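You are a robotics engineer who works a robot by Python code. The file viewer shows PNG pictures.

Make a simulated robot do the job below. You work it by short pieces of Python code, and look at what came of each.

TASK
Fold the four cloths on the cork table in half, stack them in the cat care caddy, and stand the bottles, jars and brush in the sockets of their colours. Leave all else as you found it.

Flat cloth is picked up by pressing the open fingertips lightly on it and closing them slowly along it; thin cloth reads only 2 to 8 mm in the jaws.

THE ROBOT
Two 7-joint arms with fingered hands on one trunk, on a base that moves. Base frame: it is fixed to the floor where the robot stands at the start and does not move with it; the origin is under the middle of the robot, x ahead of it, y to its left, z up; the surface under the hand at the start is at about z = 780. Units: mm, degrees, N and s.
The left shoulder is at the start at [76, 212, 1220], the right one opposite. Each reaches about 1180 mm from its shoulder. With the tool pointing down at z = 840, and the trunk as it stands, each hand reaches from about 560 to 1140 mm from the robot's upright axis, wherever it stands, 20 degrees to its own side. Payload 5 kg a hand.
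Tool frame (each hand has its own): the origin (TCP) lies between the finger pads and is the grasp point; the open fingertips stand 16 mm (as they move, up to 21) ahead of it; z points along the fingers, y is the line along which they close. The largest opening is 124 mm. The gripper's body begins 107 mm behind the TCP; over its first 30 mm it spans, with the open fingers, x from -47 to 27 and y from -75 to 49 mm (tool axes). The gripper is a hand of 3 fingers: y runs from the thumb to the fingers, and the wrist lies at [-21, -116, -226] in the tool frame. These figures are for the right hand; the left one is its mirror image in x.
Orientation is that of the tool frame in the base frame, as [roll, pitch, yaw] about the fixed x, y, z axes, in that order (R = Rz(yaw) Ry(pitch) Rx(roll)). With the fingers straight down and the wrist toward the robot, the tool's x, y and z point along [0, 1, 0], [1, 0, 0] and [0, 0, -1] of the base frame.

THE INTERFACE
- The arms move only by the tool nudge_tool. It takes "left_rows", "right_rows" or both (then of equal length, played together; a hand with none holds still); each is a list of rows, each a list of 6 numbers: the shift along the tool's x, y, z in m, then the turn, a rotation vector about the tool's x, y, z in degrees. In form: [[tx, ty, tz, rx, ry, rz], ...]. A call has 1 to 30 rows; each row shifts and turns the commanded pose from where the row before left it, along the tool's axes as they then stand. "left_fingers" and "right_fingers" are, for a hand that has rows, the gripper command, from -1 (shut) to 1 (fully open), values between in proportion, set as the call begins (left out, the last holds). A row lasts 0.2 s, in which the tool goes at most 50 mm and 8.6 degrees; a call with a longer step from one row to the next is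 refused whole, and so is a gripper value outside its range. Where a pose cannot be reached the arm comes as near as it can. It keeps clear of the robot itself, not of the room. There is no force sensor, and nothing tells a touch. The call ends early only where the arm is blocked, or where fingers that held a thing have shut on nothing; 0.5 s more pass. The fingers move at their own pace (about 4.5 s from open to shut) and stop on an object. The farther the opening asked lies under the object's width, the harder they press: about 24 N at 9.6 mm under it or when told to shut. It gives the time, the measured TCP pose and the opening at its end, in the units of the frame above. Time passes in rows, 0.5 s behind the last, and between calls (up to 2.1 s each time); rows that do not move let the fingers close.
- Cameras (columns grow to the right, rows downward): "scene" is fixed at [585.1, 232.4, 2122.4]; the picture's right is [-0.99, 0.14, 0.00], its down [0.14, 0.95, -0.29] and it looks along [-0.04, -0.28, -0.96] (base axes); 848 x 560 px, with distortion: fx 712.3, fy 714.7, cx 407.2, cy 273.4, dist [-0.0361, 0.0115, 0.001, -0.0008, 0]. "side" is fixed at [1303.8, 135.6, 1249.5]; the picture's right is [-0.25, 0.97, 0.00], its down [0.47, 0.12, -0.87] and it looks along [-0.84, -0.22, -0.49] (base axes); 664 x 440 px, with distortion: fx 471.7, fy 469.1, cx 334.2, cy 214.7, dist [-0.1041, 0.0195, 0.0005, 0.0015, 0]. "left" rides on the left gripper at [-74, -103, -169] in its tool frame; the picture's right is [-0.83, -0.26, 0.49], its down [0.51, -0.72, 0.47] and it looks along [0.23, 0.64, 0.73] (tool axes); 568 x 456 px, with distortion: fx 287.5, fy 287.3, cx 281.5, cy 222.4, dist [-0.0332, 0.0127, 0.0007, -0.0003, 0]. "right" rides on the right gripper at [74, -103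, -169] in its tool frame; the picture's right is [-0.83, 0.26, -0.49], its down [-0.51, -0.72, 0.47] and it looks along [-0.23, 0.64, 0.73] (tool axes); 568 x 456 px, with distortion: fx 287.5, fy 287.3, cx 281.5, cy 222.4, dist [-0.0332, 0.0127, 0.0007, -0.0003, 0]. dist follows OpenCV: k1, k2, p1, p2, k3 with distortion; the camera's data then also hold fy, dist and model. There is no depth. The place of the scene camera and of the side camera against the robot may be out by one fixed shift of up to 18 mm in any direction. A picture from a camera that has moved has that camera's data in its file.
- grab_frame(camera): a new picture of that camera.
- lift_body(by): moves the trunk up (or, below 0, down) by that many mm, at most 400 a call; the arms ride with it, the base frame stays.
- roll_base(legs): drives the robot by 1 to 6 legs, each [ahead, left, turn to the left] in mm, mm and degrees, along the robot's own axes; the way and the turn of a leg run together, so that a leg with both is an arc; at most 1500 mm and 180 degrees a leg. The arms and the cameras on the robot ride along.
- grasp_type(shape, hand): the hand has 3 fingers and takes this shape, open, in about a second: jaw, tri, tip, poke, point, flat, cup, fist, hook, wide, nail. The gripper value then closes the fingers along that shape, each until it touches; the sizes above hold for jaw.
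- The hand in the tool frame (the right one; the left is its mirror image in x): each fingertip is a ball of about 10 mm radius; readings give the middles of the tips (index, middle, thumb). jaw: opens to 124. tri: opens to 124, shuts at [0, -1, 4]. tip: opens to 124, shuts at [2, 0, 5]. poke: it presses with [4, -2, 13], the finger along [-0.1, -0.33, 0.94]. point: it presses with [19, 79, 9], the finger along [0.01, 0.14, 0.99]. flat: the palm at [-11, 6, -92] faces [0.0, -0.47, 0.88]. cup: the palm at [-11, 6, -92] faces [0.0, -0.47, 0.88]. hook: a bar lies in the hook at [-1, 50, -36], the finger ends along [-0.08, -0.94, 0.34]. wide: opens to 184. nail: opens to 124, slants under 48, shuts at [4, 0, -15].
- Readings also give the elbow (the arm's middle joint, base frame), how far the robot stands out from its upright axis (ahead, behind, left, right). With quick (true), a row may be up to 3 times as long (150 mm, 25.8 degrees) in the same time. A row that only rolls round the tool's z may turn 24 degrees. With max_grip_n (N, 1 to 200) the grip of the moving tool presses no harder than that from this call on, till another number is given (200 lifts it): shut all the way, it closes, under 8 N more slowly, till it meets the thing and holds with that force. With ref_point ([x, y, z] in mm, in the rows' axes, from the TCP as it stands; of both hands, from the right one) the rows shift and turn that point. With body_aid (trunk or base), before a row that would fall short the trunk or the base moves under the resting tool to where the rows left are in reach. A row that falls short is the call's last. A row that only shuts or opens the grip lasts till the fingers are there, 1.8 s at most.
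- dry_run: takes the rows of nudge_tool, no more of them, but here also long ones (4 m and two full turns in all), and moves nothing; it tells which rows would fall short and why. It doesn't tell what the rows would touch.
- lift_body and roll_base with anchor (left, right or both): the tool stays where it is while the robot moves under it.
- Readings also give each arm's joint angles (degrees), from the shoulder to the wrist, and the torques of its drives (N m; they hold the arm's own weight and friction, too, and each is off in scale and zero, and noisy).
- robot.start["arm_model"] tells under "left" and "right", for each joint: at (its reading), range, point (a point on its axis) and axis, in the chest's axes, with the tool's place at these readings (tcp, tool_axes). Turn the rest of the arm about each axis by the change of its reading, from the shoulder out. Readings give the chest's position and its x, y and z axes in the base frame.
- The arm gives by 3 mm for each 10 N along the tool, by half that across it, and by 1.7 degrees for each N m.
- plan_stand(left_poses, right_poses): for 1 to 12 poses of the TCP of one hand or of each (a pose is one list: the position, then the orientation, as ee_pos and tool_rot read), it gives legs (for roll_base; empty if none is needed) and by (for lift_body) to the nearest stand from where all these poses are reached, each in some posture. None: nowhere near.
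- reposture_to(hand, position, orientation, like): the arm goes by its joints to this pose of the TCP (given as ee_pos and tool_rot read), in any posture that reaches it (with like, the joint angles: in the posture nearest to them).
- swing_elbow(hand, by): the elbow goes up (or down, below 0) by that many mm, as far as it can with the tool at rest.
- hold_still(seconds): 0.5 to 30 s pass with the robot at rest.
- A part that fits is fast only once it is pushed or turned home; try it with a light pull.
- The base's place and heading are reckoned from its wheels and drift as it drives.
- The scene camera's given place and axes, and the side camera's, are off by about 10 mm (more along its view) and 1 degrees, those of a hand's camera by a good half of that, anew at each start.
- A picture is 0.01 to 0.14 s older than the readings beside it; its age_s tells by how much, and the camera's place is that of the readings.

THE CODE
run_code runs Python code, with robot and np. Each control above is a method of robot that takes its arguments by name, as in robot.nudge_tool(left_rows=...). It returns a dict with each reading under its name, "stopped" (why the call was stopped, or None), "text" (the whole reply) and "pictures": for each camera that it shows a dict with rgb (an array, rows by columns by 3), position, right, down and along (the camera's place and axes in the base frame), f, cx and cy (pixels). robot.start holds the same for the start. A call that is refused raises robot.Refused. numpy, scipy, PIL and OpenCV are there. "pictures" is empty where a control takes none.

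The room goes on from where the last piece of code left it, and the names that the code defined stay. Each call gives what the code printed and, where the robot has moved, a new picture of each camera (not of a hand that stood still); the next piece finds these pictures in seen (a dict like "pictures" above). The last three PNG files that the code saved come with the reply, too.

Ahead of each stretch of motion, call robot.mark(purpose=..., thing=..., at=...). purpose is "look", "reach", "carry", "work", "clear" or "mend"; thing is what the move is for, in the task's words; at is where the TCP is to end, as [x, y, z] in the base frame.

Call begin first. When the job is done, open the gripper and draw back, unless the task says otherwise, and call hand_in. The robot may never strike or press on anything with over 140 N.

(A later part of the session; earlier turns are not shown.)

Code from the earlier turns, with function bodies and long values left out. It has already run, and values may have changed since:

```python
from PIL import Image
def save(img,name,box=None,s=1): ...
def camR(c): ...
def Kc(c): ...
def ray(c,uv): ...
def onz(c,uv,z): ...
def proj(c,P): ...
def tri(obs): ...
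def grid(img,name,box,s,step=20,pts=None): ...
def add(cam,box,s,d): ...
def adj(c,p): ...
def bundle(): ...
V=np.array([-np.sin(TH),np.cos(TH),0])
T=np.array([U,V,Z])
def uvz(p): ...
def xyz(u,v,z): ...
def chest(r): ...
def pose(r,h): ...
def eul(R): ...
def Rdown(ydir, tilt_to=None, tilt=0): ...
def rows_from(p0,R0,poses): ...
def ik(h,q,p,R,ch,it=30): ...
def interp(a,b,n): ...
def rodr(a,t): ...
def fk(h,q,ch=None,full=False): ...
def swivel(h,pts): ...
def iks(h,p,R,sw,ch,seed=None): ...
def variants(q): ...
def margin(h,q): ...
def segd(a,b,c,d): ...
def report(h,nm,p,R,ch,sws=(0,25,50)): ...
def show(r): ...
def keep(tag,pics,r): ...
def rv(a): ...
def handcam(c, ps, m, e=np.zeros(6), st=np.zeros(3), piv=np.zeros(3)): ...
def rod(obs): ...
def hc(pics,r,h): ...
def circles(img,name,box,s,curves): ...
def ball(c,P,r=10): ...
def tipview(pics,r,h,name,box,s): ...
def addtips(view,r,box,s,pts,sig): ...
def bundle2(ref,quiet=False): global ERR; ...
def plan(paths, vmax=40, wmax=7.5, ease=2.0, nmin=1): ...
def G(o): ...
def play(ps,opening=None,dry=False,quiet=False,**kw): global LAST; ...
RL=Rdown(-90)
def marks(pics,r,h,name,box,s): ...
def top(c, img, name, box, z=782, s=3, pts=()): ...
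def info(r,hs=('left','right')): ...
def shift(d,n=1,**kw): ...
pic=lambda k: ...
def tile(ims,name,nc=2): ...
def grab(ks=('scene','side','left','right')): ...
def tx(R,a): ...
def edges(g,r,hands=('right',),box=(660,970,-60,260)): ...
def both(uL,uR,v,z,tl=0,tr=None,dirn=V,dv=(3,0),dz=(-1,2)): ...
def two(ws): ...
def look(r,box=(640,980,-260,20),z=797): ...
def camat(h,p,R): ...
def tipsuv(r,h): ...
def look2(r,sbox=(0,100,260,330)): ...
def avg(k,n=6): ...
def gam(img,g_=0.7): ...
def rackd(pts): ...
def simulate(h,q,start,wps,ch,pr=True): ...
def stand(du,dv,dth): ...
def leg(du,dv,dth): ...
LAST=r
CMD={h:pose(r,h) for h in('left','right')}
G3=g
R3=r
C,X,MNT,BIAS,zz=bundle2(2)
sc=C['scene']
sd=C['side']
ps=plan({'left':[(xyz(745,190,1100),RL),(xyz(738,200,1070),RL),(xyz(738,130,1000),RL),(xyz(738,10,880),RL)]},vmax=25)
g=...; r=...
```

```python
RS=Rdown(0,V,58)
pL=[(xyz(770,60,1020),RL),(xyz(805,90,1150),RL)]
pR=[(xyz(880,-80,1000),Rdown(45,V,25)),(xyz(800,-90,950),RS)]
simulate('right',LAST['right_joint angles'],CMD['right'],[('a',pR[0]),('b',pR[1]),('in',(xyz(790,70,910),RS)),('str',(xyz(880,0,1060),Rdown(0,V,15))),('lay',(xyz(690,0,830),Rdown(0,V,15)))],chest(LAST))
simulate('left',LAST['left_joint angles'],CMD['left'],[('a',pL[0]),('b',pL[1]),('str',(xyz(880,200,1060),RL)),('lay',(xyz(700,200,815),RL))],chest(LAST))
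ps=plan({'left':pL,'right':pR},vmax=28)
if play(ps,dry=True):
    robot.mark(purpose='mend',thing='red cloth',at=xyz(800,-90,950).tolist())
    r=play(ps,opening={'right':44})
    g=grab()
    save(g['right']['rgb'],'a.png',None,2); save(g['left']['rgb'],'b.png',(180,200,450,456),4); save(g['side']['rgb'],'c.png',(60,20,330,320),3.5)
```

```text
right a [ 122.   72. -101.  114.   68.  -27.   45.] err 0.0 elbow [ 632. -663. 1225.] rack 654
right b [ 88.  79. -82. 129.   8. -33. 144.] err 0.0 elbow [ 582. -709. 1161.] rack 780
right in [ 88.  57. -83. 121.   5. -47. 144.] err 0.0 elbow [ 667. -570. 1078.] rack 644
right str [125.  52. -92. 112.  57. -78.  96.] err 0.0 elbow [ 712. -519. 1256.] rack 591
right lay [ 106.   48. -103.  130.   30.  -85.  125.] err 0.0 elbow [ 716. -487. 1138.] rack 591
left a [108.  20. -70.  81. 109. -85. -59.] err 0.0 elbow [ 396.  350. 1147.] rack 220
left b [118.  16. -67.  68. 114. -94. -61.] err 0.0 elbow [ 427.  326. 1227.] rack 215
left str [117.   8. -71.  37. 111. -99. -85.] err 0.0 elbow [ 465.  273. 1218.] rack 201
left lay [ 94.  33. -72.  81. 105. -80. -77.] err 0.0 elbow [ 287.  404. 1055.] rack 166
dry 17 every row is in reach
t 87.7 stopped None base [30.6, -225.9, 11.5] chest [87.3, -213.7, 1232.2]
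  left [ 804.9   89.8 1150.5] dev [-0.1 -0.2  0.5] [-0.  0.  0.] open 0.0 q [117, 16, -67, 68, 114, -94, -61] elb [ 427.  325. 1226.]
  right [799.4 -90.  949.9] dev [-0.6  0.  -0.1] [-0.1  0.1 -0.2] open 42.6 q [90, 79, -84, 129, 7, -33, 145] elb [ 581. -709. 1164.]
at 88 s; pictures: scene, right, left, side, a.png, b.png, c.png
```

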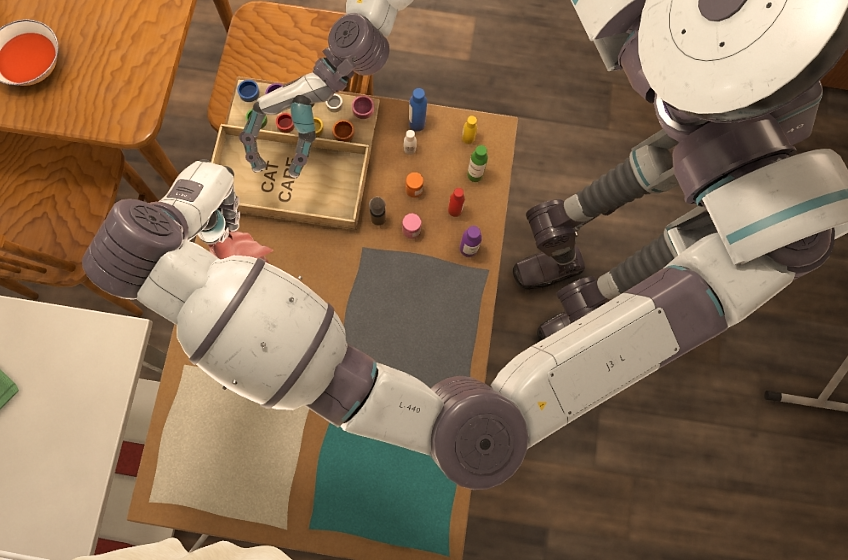

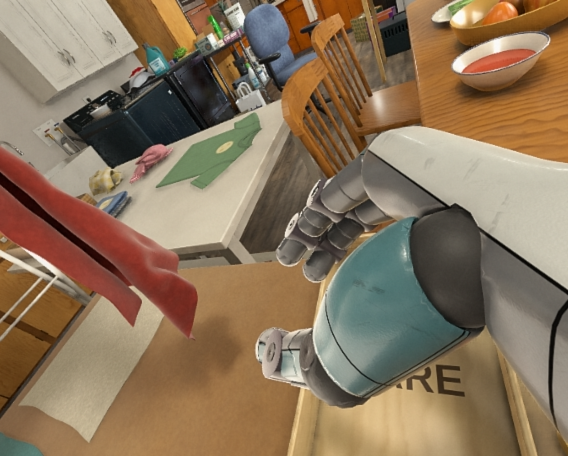

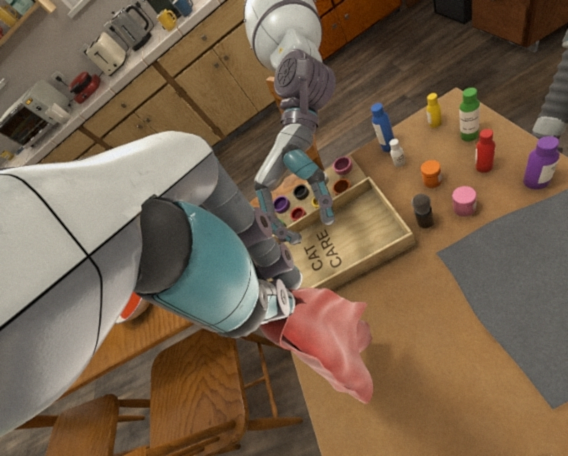

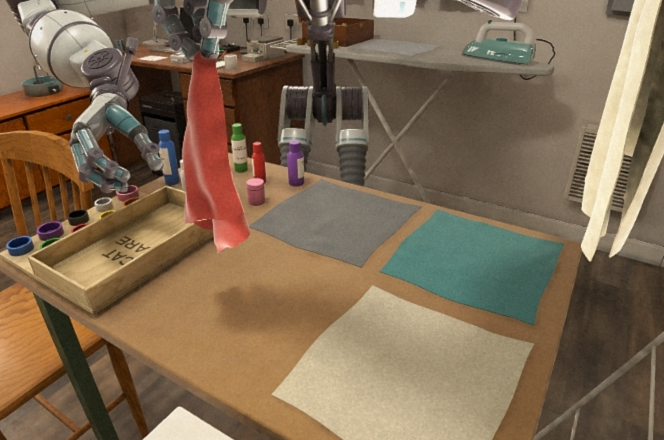

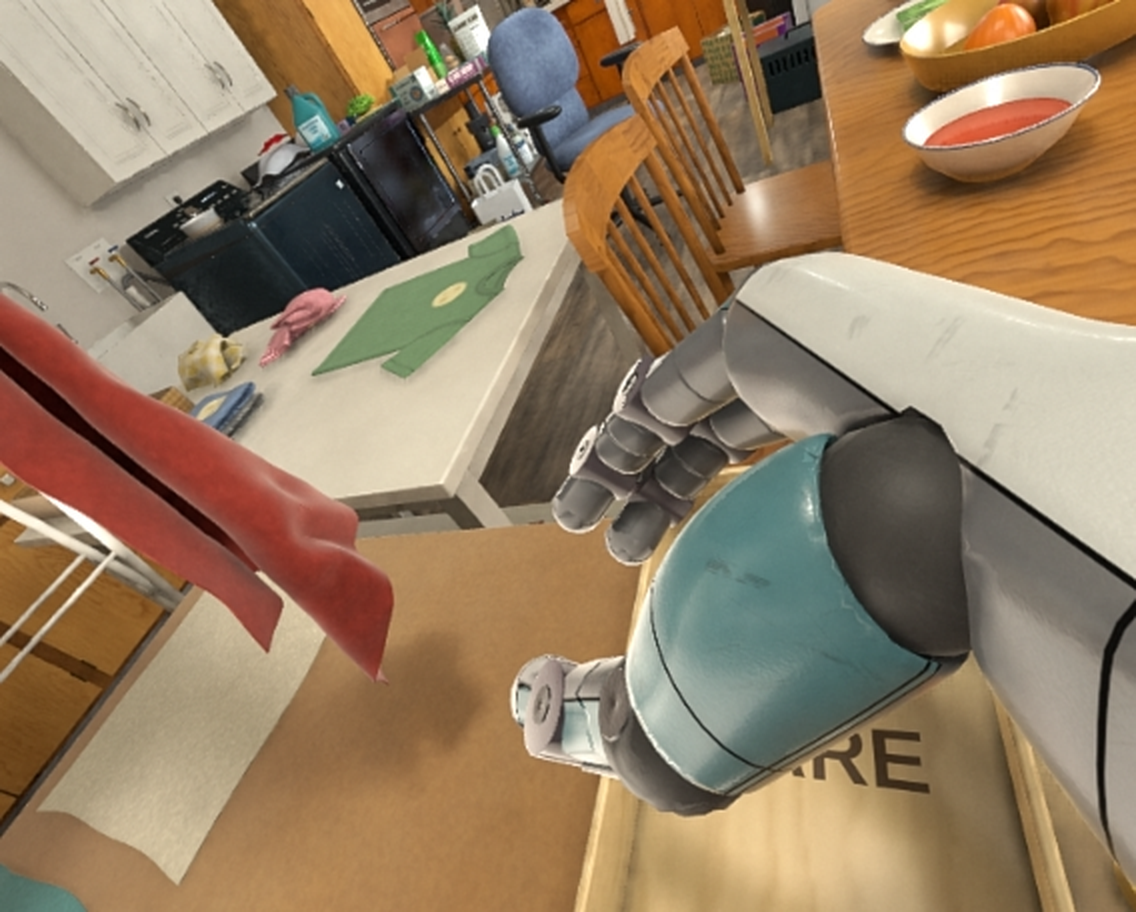

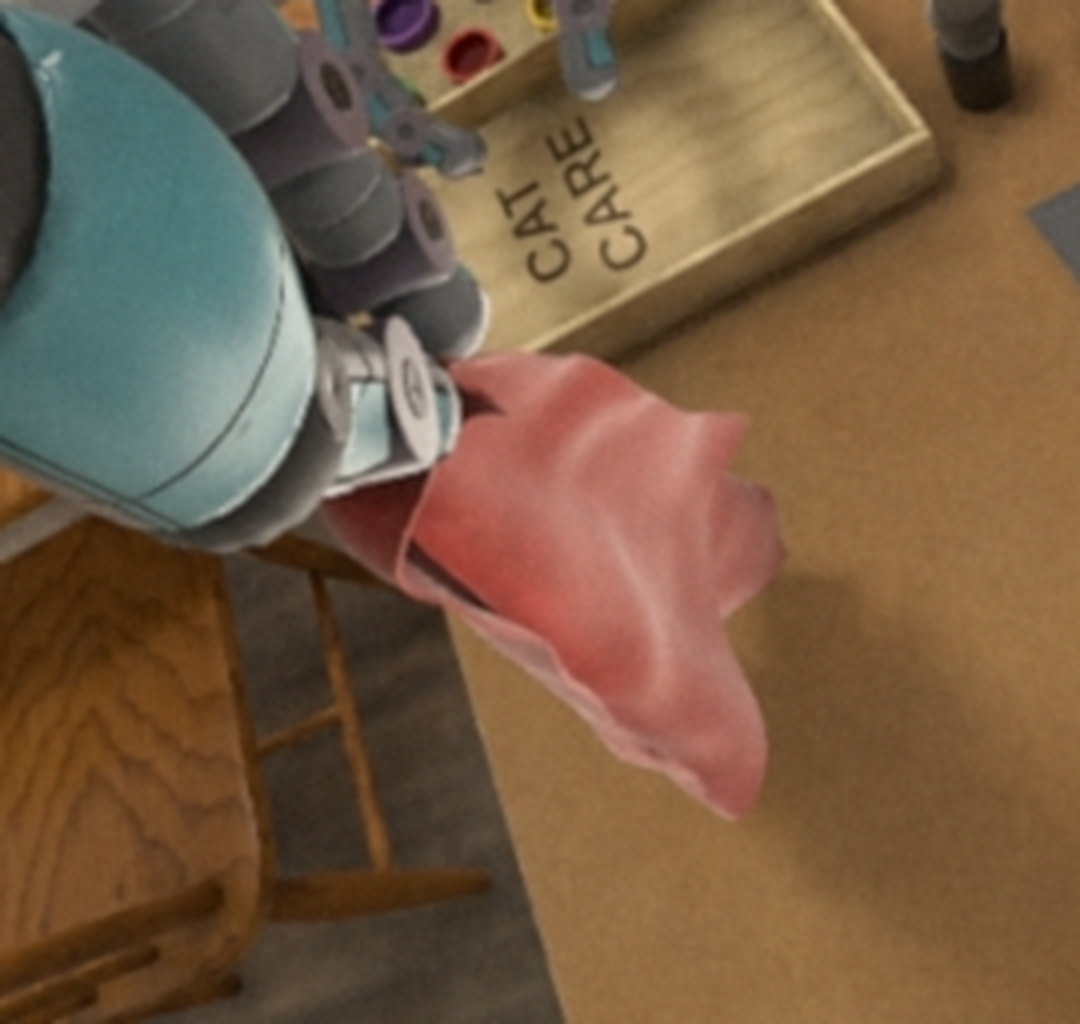

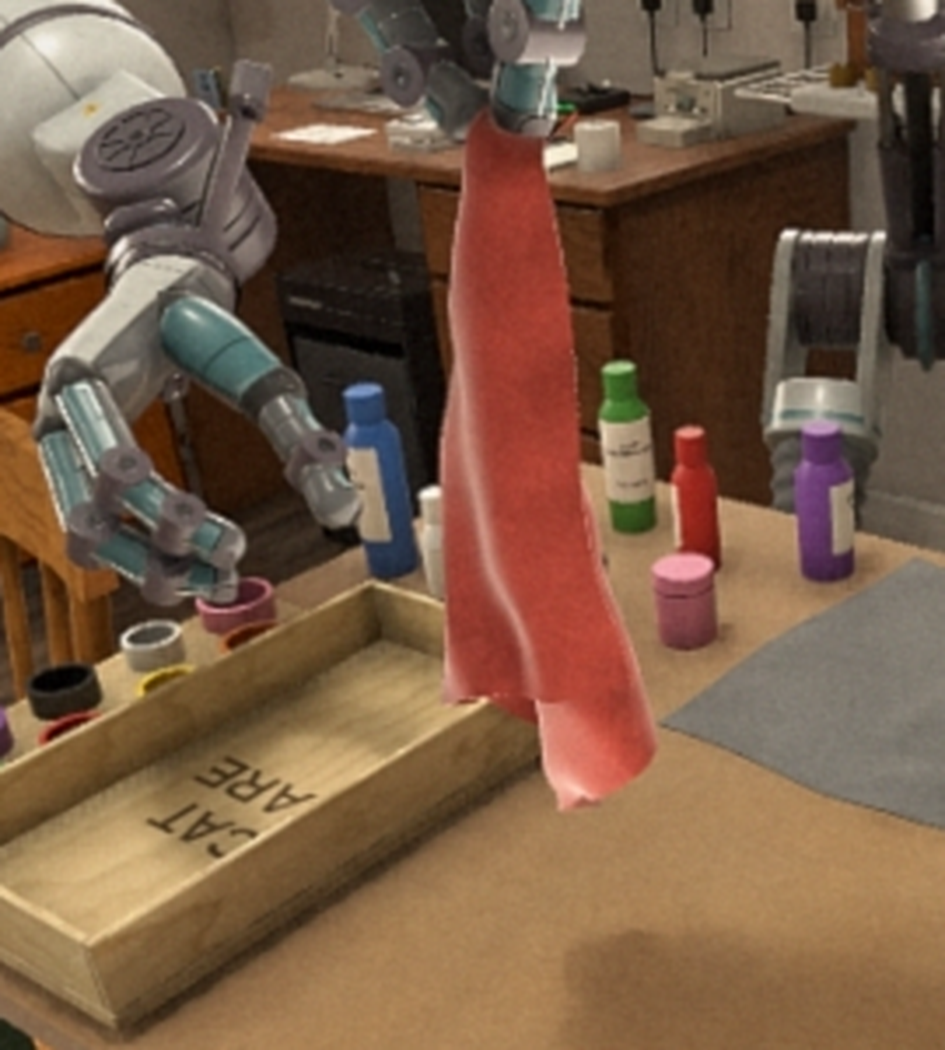

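```python
cl=hc(g,r,'left');cr=hc(g,r,'right')
def tr2(obs):
    P=tri(obs); return uvz(P),[ (proj(c,P)[0]-uv).round(1).tolist() for c,uv in obs]
print('Bn',tr2([(cr,(134,326)),(cl,(366.3,303))]))
print('Bn+scene',tr2([(cr,(134,326)),(cl,(366.3,303)),(sc,(272,250))]))
print('low',tr2([(cr,(193,341)),(cl,(376.5,338))]))
P=tri([(cr,(193,341)),(cl,(376.5,338))]); print('low in side',proj(sd,P), 'Bn in side',proj(sd,tri([(cr,(134,326)),(cl,(366.3,303))])))
print('Llobe',tr2([(sd,(222.5,250.5)),(cl,(363.5,404.5))]))
print('join',tr2([(sd,(212,220)),(cl,(350,392))]))
save(gam(avg('right',3)['rgb'],.75),'a.png',(0,130,220,360),5.5)
save(gam(avg('side',3)['rgb'],1.0),'b.png',(175,150,260,260),10)
save(gam(avg('left',3)['rgb'],1.2),'c.png',(255,275,390,415),8)
```

```text
Bn (array([775.8,  59.5, 943.3]), [[1.2, -2.3], [1.5, -0.4]])
Bn+scene (array([776.6,  61. , 942.6]), [[1.3, -2.9], [1.6, 1.0], [0.8, -0.8]])
low (array([797.7,  81.5, 854.8]), [[0.0, -0.0], [0.0, -0.0]])
low in side [[227.7 248.9]] Bn in side [[219.8 186.7]]
Llobe (array([850.4, 146. , 903.4]), [[10.2, 1.1], [-9.8, -6.4]])
join (array([849.5, 133.4, 944.1]), [[10.2, 1.6], [-10.1, -6.4]])
at 90 s; pictures: a.png, b.png, c.png
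```

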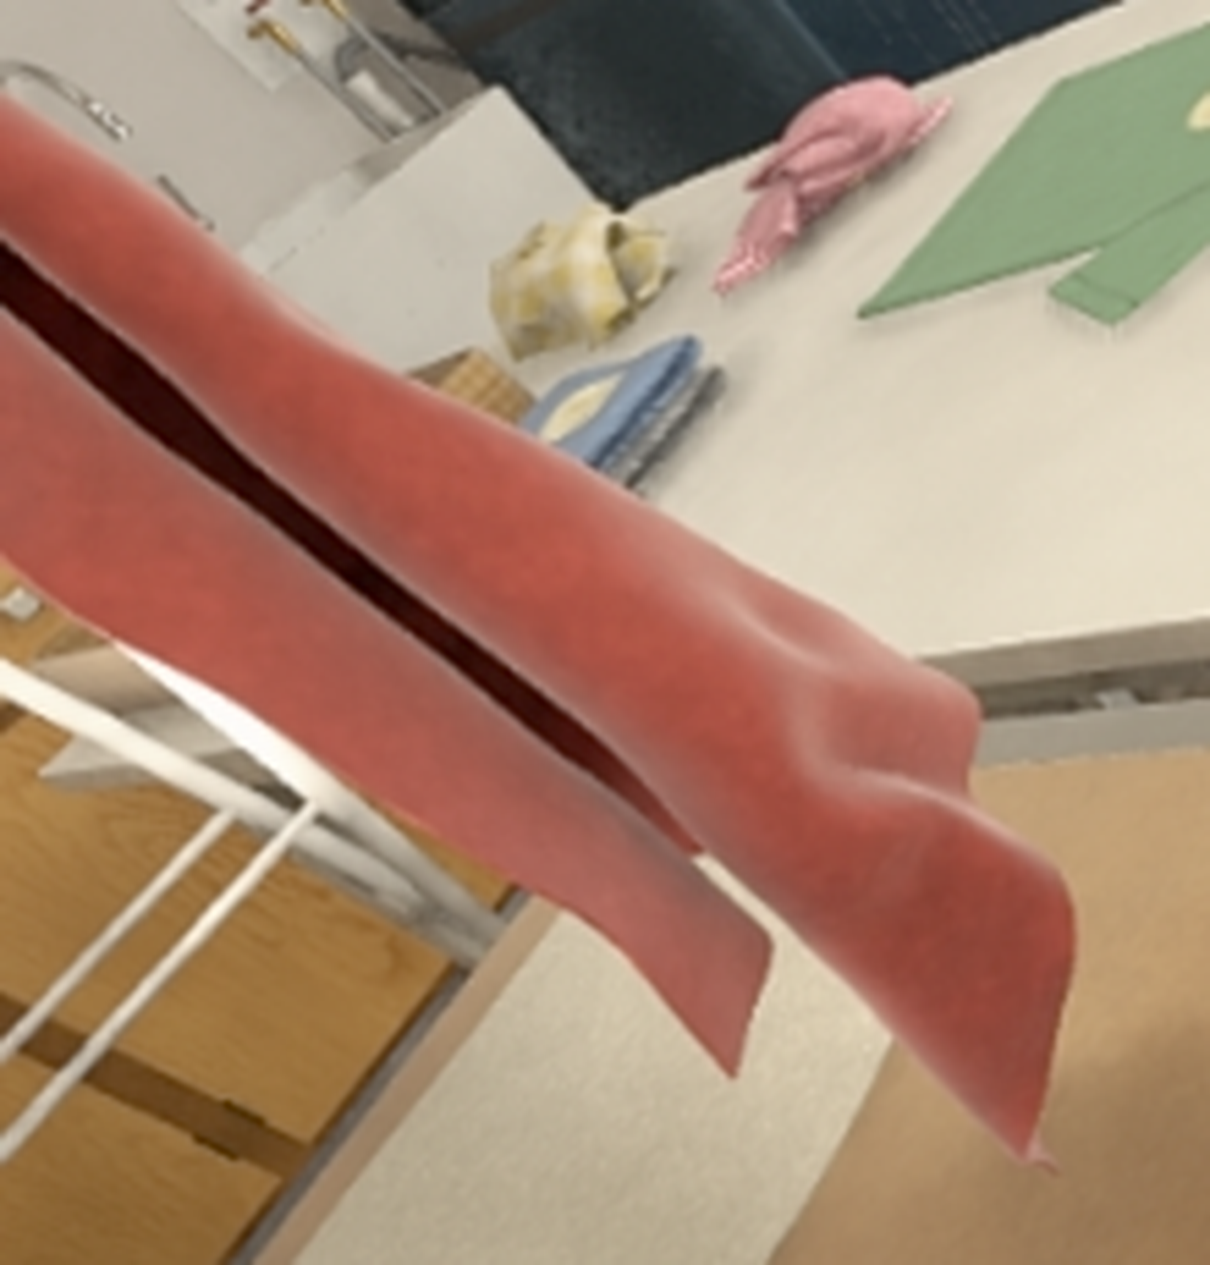

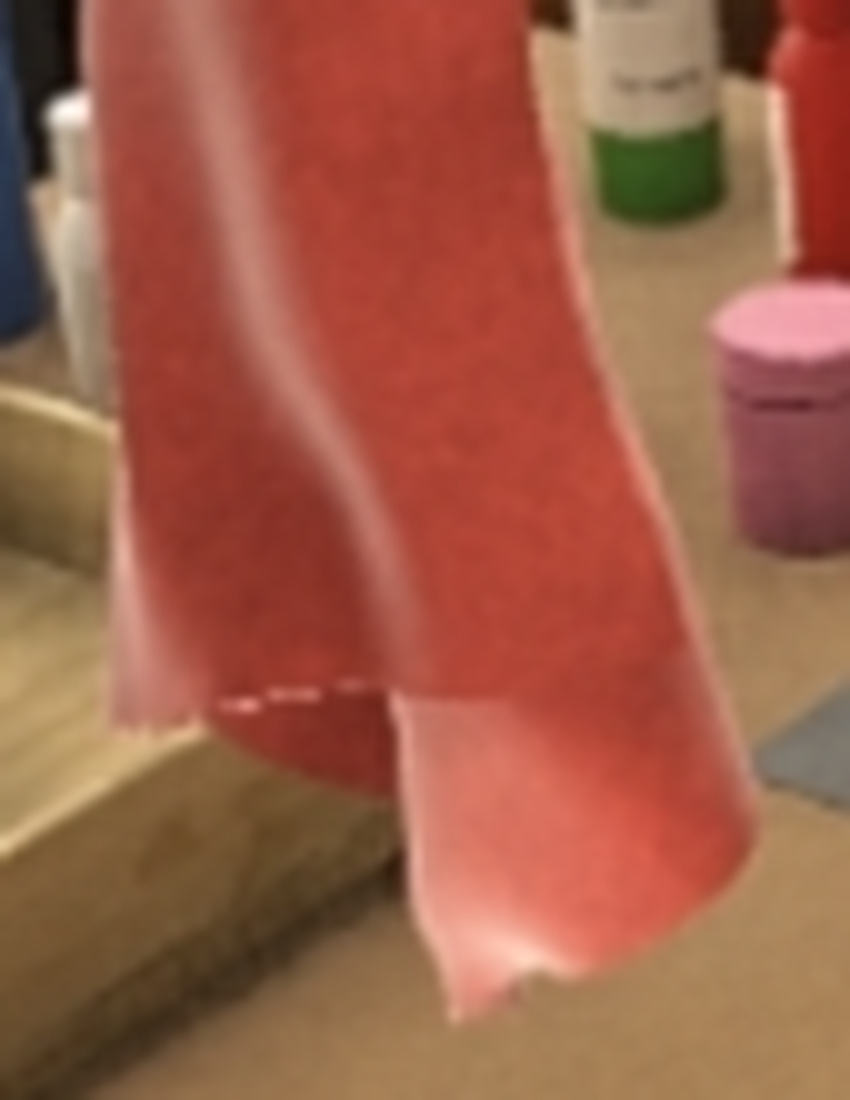

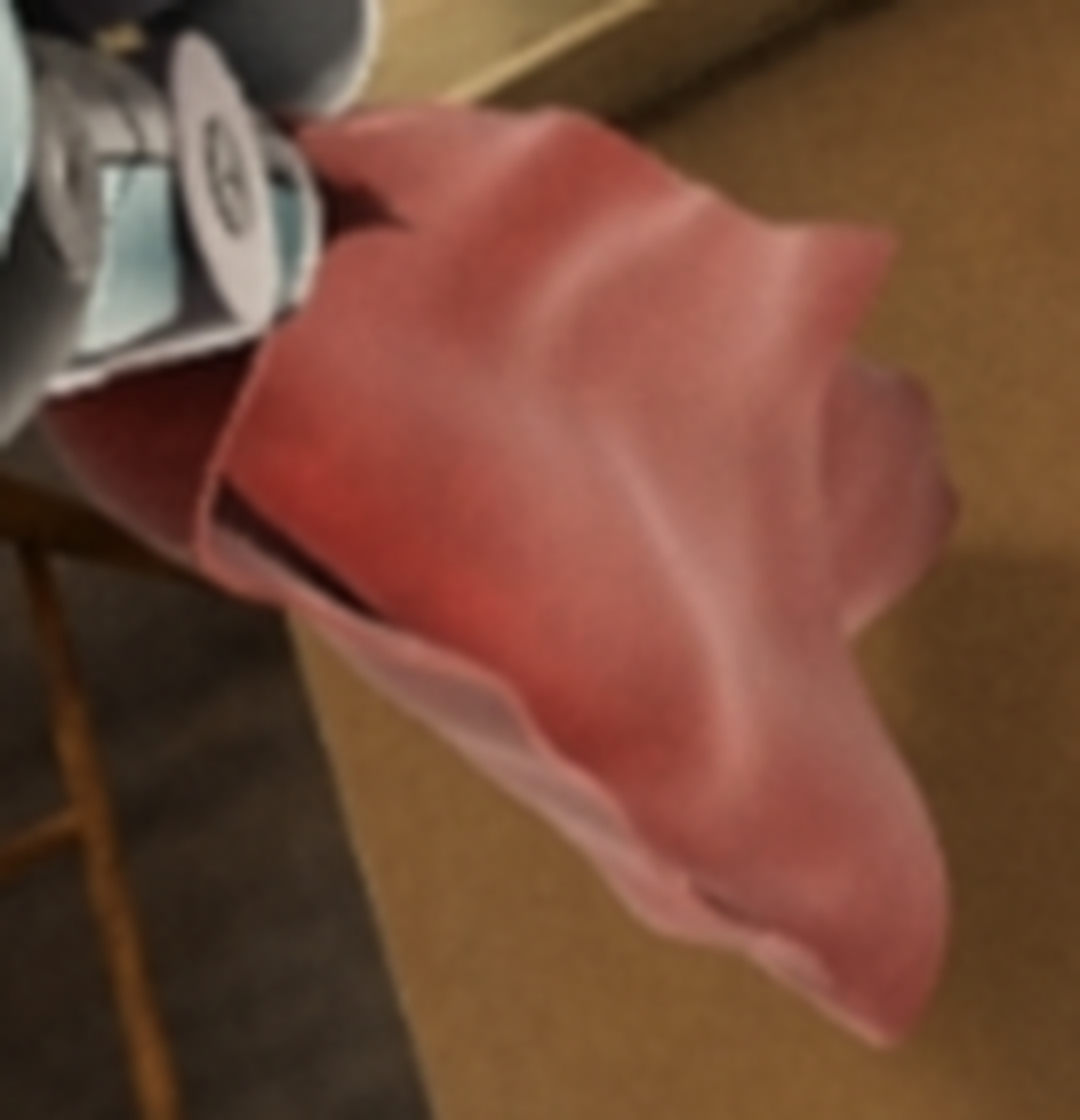

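```python
g=grab();cl=hc(g,r,'left');cr=hc(g,r,'right')
# left camera looks nearly straight down: map its outline at the corner's height
for nm,xy in dict(Bn=(893,235),b1=(835,360),b2=(825,480),b3=(850,640),Llobe=(945,900),Llobe2=(890,1045)).items():
    print(nm,uvz(onz(cl,(255+xy[0]/8,275+xy[1]/8),935)))
for nm,xy,z in [('s1',(790,228),965),('s2',(700,185),1000),('s3',(570,108),1050)]:
    print(nm,uvz(onz(cl,(255+xy[0]/8,275+xy[1]/8),z)))
for nm,xy in dict(Bn=(735,1078),b1=(773,945),s1=(610,935),gap=(700,855),lobe=(790,930),lobe2=(975,705),lobe3=(1070,900)).items():
    d=T@ray(cr,(xy[0]/5.5,130+xy[1]/5.5));p=uvz(cr['position'])
    print(nm,[(p+d*(v-p[1])/d[1]).round().tolist() for v in (40,60,80)])
tile([top(cl,g['left']['rgb'],None,(720,900,0,180),z=940,s=4),top(sc,g['scene']['rgb'],None,(720,900,0,180),z=940,s=4)],'a.png')
```

```text
Bn [779.2  58.2 935. ]
b1 [796.7  72.1 935. ]
b2 [806.3  88.2 935. ]
b3 [812.9 110.8 935. ]
Llobe [815.3 147.1 935. ]
Llobe2 [831.  160.8 935. ]
s1 [789.5  60.5 965. ]
s2 [ 793.2   62.  1000. ]
s3 [ 795.2   65.7 1050. ]
Bn [[769.0, 40.0, 955.0], [774.0, 60.0, 943.0], [778.0, 80.0, 931.0]]
b1 [[787.0, 40.0, 962.0], [793.0, 60.0, 950.0], [799.0, 80.0, 938.0]]
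s1 [[776.0, 40.0, 983.0], [781.0, 60.0, 974.0], [786.0, 80.0, 964.0]]
gap [[791.0, 40.0, 979.0], [798.0, 60.0, 969.0], [804.0, 80.0, 959.0]]
lobe [[790.0, 40.0, 960.0], [797.0, 60.0, 949.0], [803.0, 80.0, 937.0]]
lobe2 [[837.0, 40.0, 953.0], [848.0, 60.0, 941.0], [859.0, 80.0, 929.0]]
lobe3 [[822.0, 40.0, 916.0], [831.0, 60.0, 900.0], [841.0, 80.0, 885.0]]
at 90 s; pictures: a.png
```

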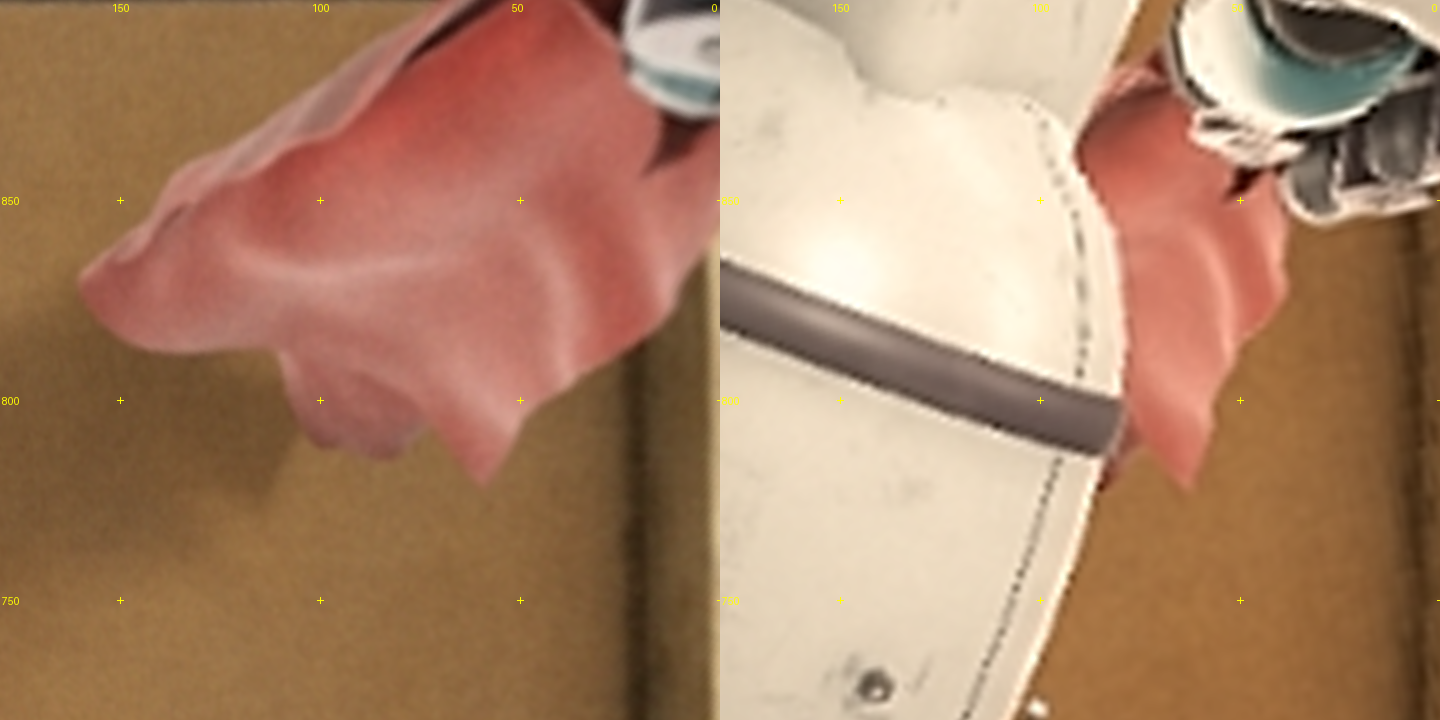

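```python
robot.mark(purpose='mend',thing='red cloth',at=xyz(803,0,965).tolist())
ps=plan({'left':[(xyz(805,90,1150),Rdown(-50))],'right':[(xyz(801,-5,975),RS)]},vmax=14,wmax=5,ease=3)
if play(ps,dry=True):
    r=play(ps,opening={'right':30})
    g=grab(); g=grab()
    save(g['right']['rgb'],'a.png',(60,100,400,420),3.5); save(g['left']['rgb'],'b.png',(180,200,450,456),4)
    cl=hc(g,r,'left');cr=hc(g,r,'right')
    tile([top(cl,g['left']['rgb'],None,(720,900,-30,150),z=945,s=4),top(sc,g['scene']['rgb'],None,(720,900,-30,150),z=945,s=4)],'c.png')
```

```text
dry 12 every row is in reach
t 93.3 stopped None base [30.6, -225.9, 11.5] chest [87.2, -213.8, 1231.6]
  left [ 805.3   89.7 1151. ] dev [ 0.3 -0.3  1. ] [-0.2  0.3  0. ] open 0.0 q [118, 25, -71, 86, 100, -74, -18] elb [ 372.  381. 1233.]
  right [800.5  -4.9 975.2] dev [-0.5  0.1  0.2] [0.2 0.  0.1] open 30.4 q [94, 68, -83, 128, 14, -42, 141] elb [ 637. -644. 1140.]
at 94 s; pictures: scene, right, left, side, a.png, b.png, c.png
```

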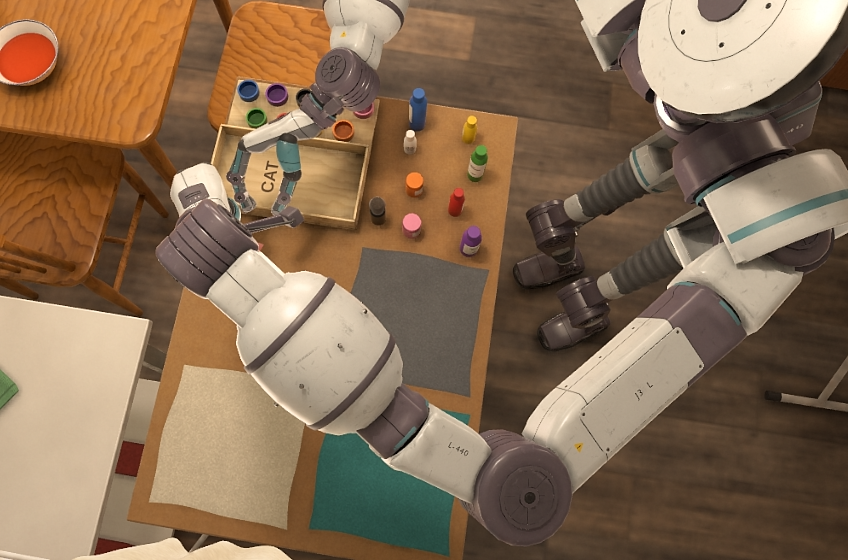

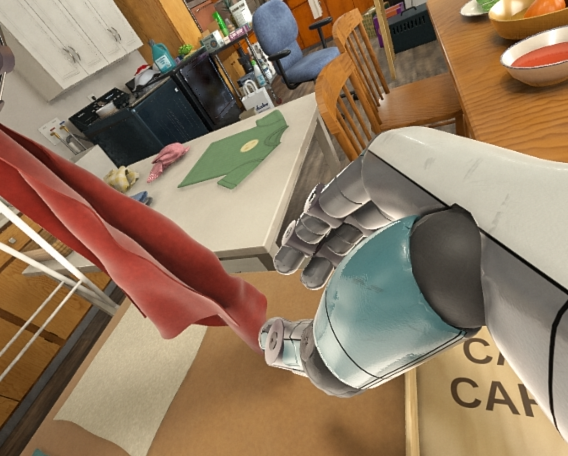

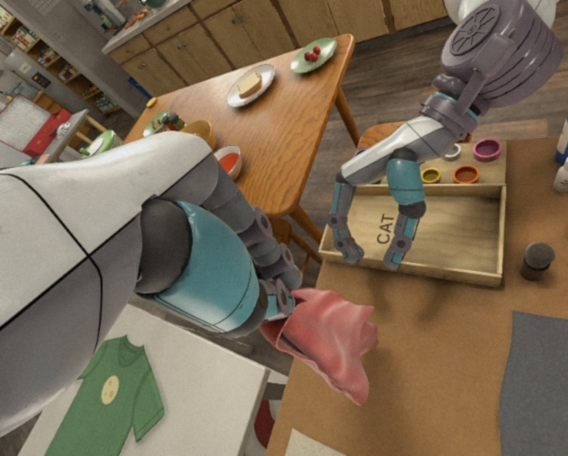

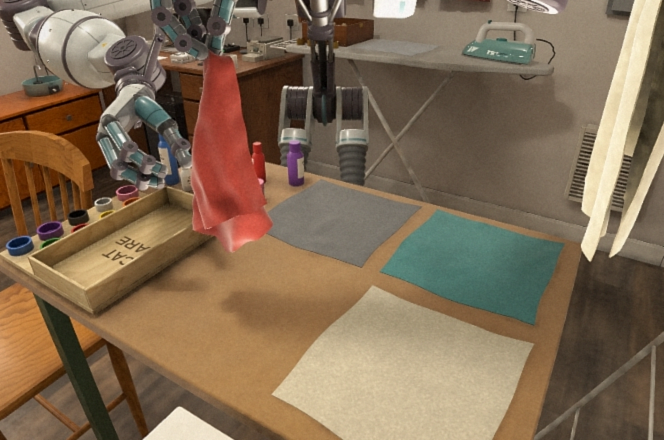

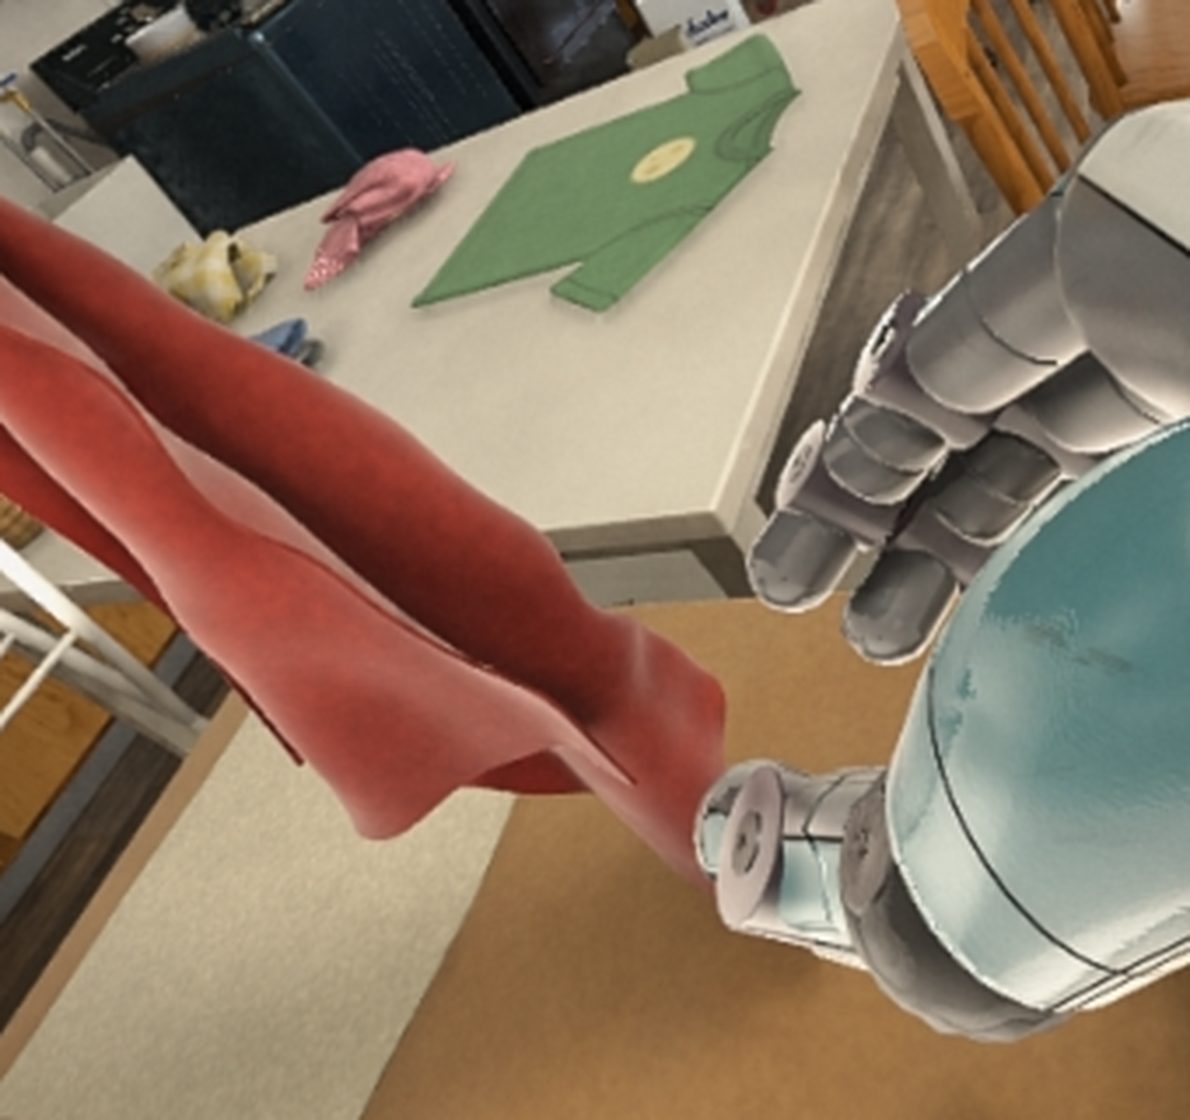

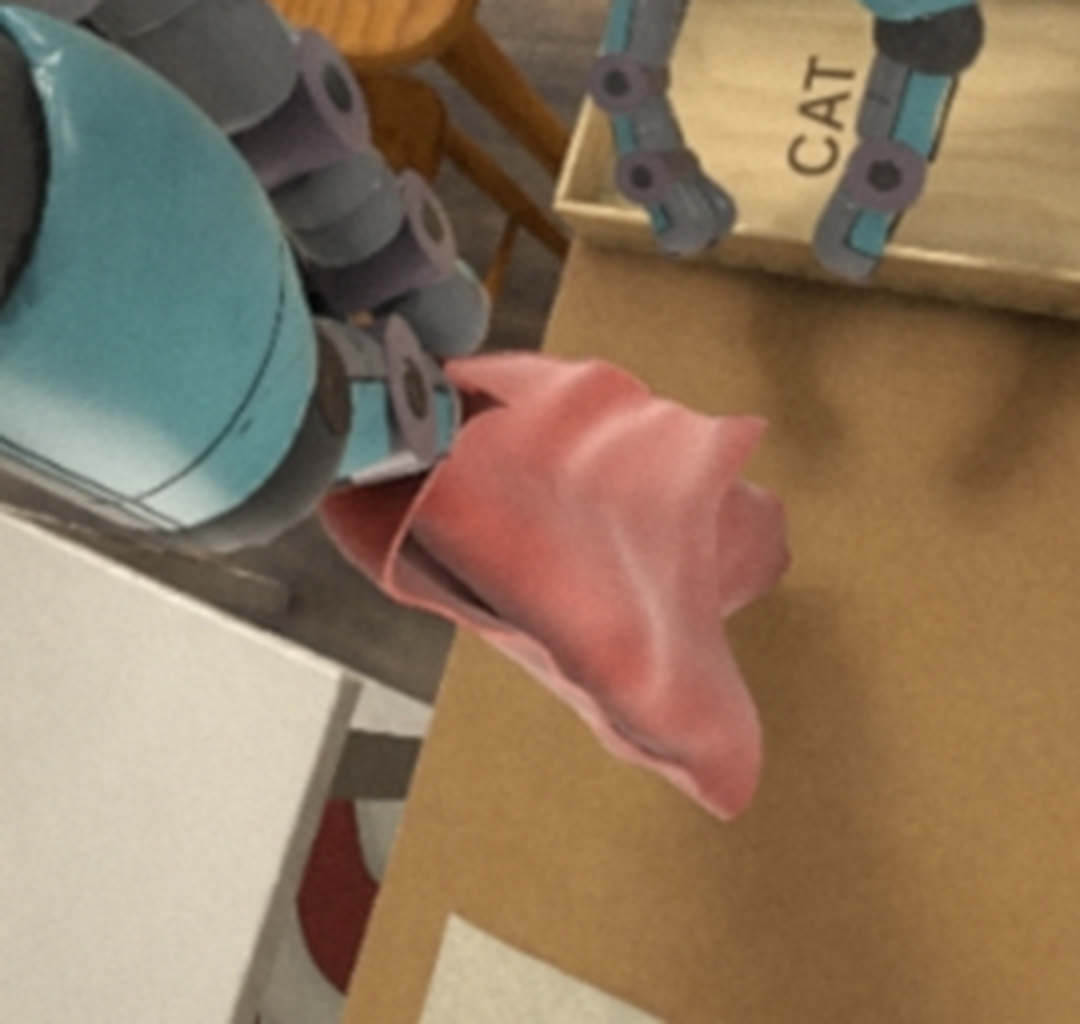

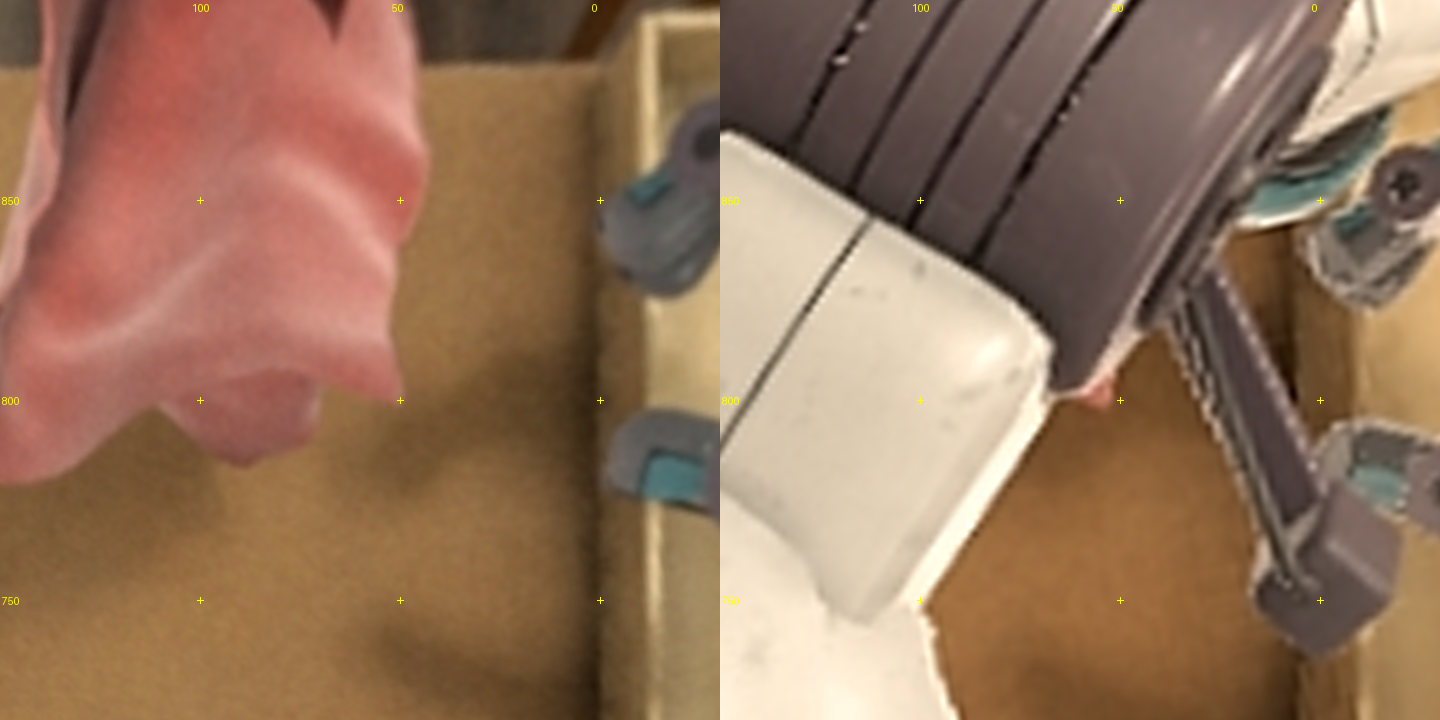

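```python
print(tr2([(cr,(60+635/3.5,100+783/3.5)),(cl,(180+766/4,200+420/4))]))
robot.mark(purpose='mend',thing='red cloth',at=xyz(799,68,964).tolist())
r=play(plan({'right':[(xyz(799,68,964),RS)]},vmax=12))
g=grab()
tile([Image.fromarray(g['right']['rgb']).crop((120,160,380,420)).resize((780,780),Image.LANCZOS),Image.fromarray(g['left']['rgb']).crop((270,230,450,410)).resize((780,780),Image.LANCZOS)],'a.png')
```

```text
(array([796.1,  50.7, 945.3]), [[0.8, -3.4], [2.0, 0.9]])
t 96.7 stopped None base [30.6, -225.9, 11.5] chest [87.1, -213.6, 1232.1]
  left [ 804.9   89.5 1150.9] dev [-0.1 -0.5  0.9] [ 0.1 -0.1  0.1] open 0.0 q [118, 25, -71, 85, 100, -74, -18] elb [ 372.  380. 1234.]
  right [799.3  67.1 964.3] dev [ 0.3 -0.9  0.3] [0.2 0.  0.1] open 30.4 q [94, 58, -83, 123, 12, -48, 141] elb [ 674. -576. 1112.]
at 97 s; pictures: scene, right, side, a.png
```

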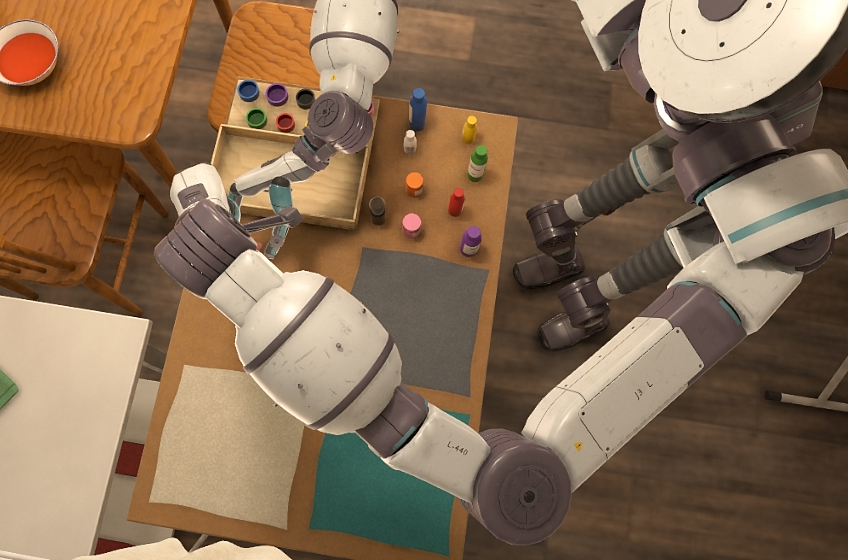

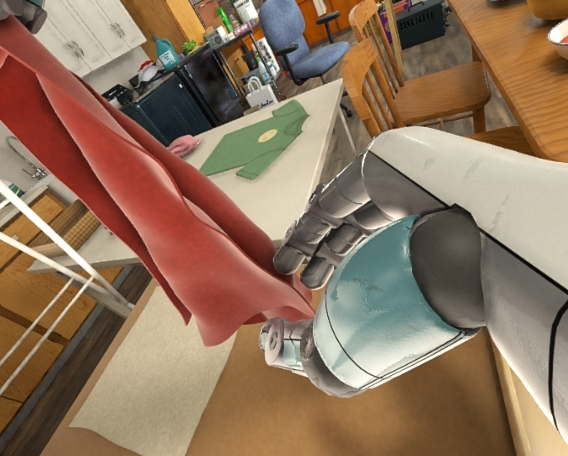

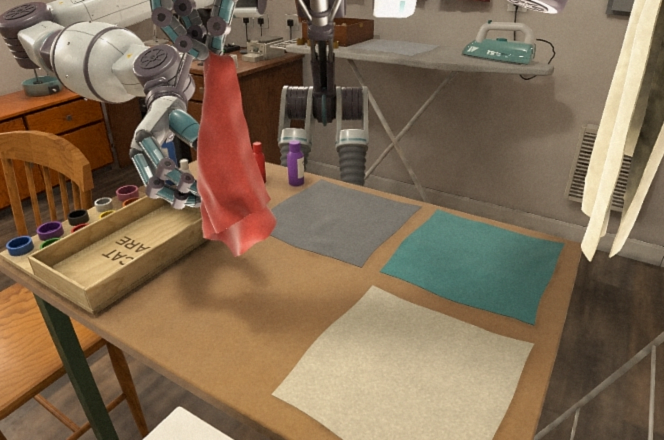

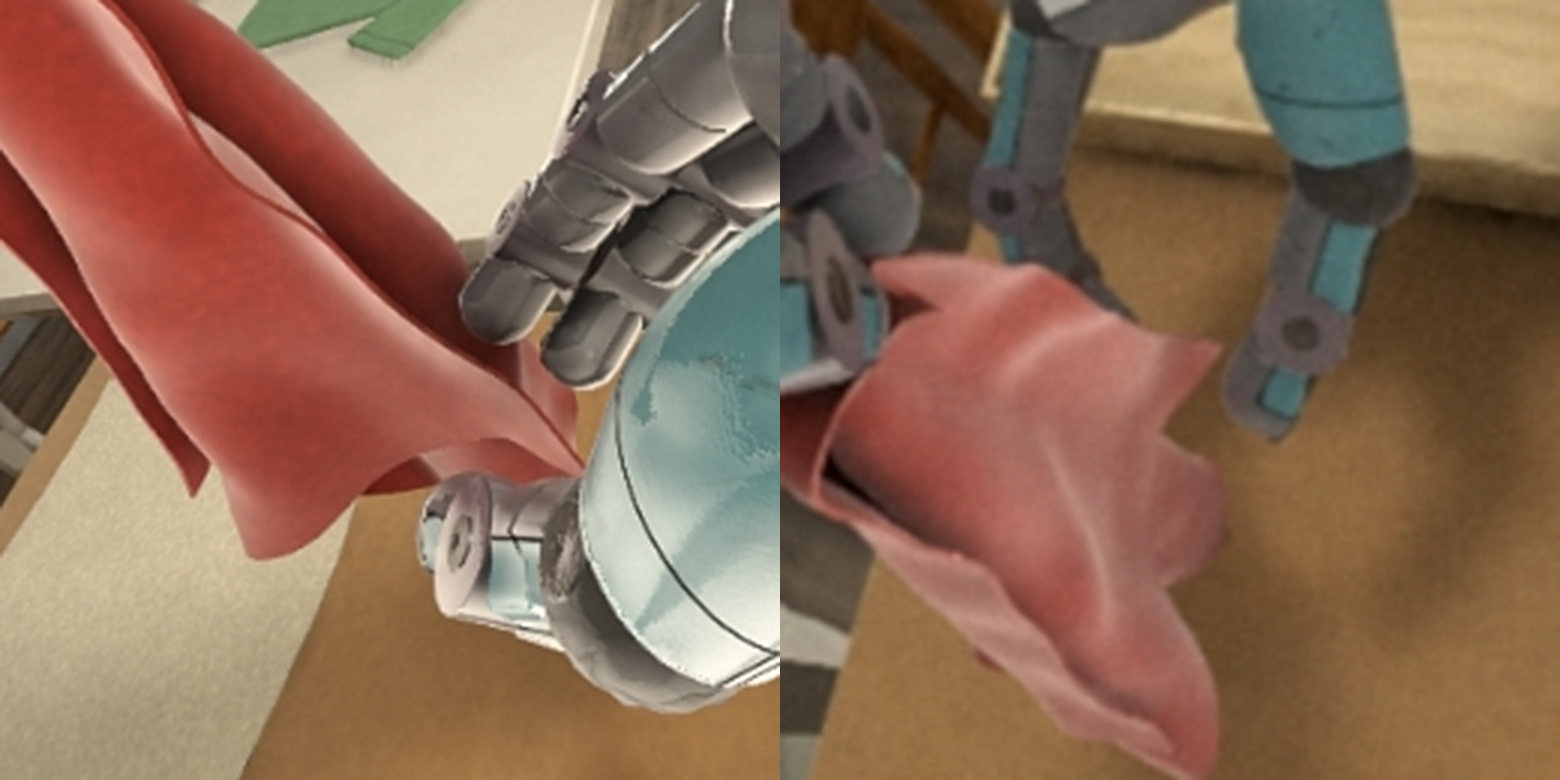

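```python
robot.mark(purpose='mend',thing='red cloth',at=xyz(800,75,962).tolist())
def safe(ps,**kw):
    # play rows; if the call ends because the fingers read shut, go on with what is left
    try: return play(ps,**kw)
    except RuntimeError as e: print(e); return LAST
r=safe({'right':interp(CMD['right'],(xyz(800,76,961),RS),3)+[(xyz(800,76,961),RS)]*3},opening=0,quiet=True); info(r,['right'])
r=safe(plan({'right':[(xyz(803,35,985),Rdown(0,V,48))]},vmax=15))
g=grab()
tile([Image.fromarray(g['right']['rgb']).crop((0,60,380,440)).resize((780,780),Image.LANCZOS),Image.fromarray(g['left']['rgb']).crop((250,210,450,410)).resize((780,780),Image.LANCZOS)],'a.png')
```

```text
right cmd z 961.0 dev [-0.6 -0.5  0. ] rot [0.2 0.  0.1] op 0.0 [[9.3, 9.5, 5.8], [-15.0, 5.2, 5.6], [0.5, -9.1, 4.7]] [28.37, 7.83, 15.97, 7.12, -1.33, 0.48, 0.04]
t 101.1 stopped None base [30.6, -225.9, 11.5] chest [87.3, -213.5, 1231.7]
  left [ 805.1   89.7 1150.7] dev [ 0.1 -0.3  0.7] [ 0.1 -0.1  0.1] open 0.0 q [118, 25, -71, 85, 100, -74, -18] elb [ 372.  380. 1234.]
  right [802.7  34.3 984.8] dev [-0.3 -0.7 -0.2] [0.1 0.1 0.3] open 0.0 q [103, 61, -86, 126, 27, -54, 130] elb [ 676. -589. 1153.]
at 102 s; pictures: scene, right, side, a.png
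```

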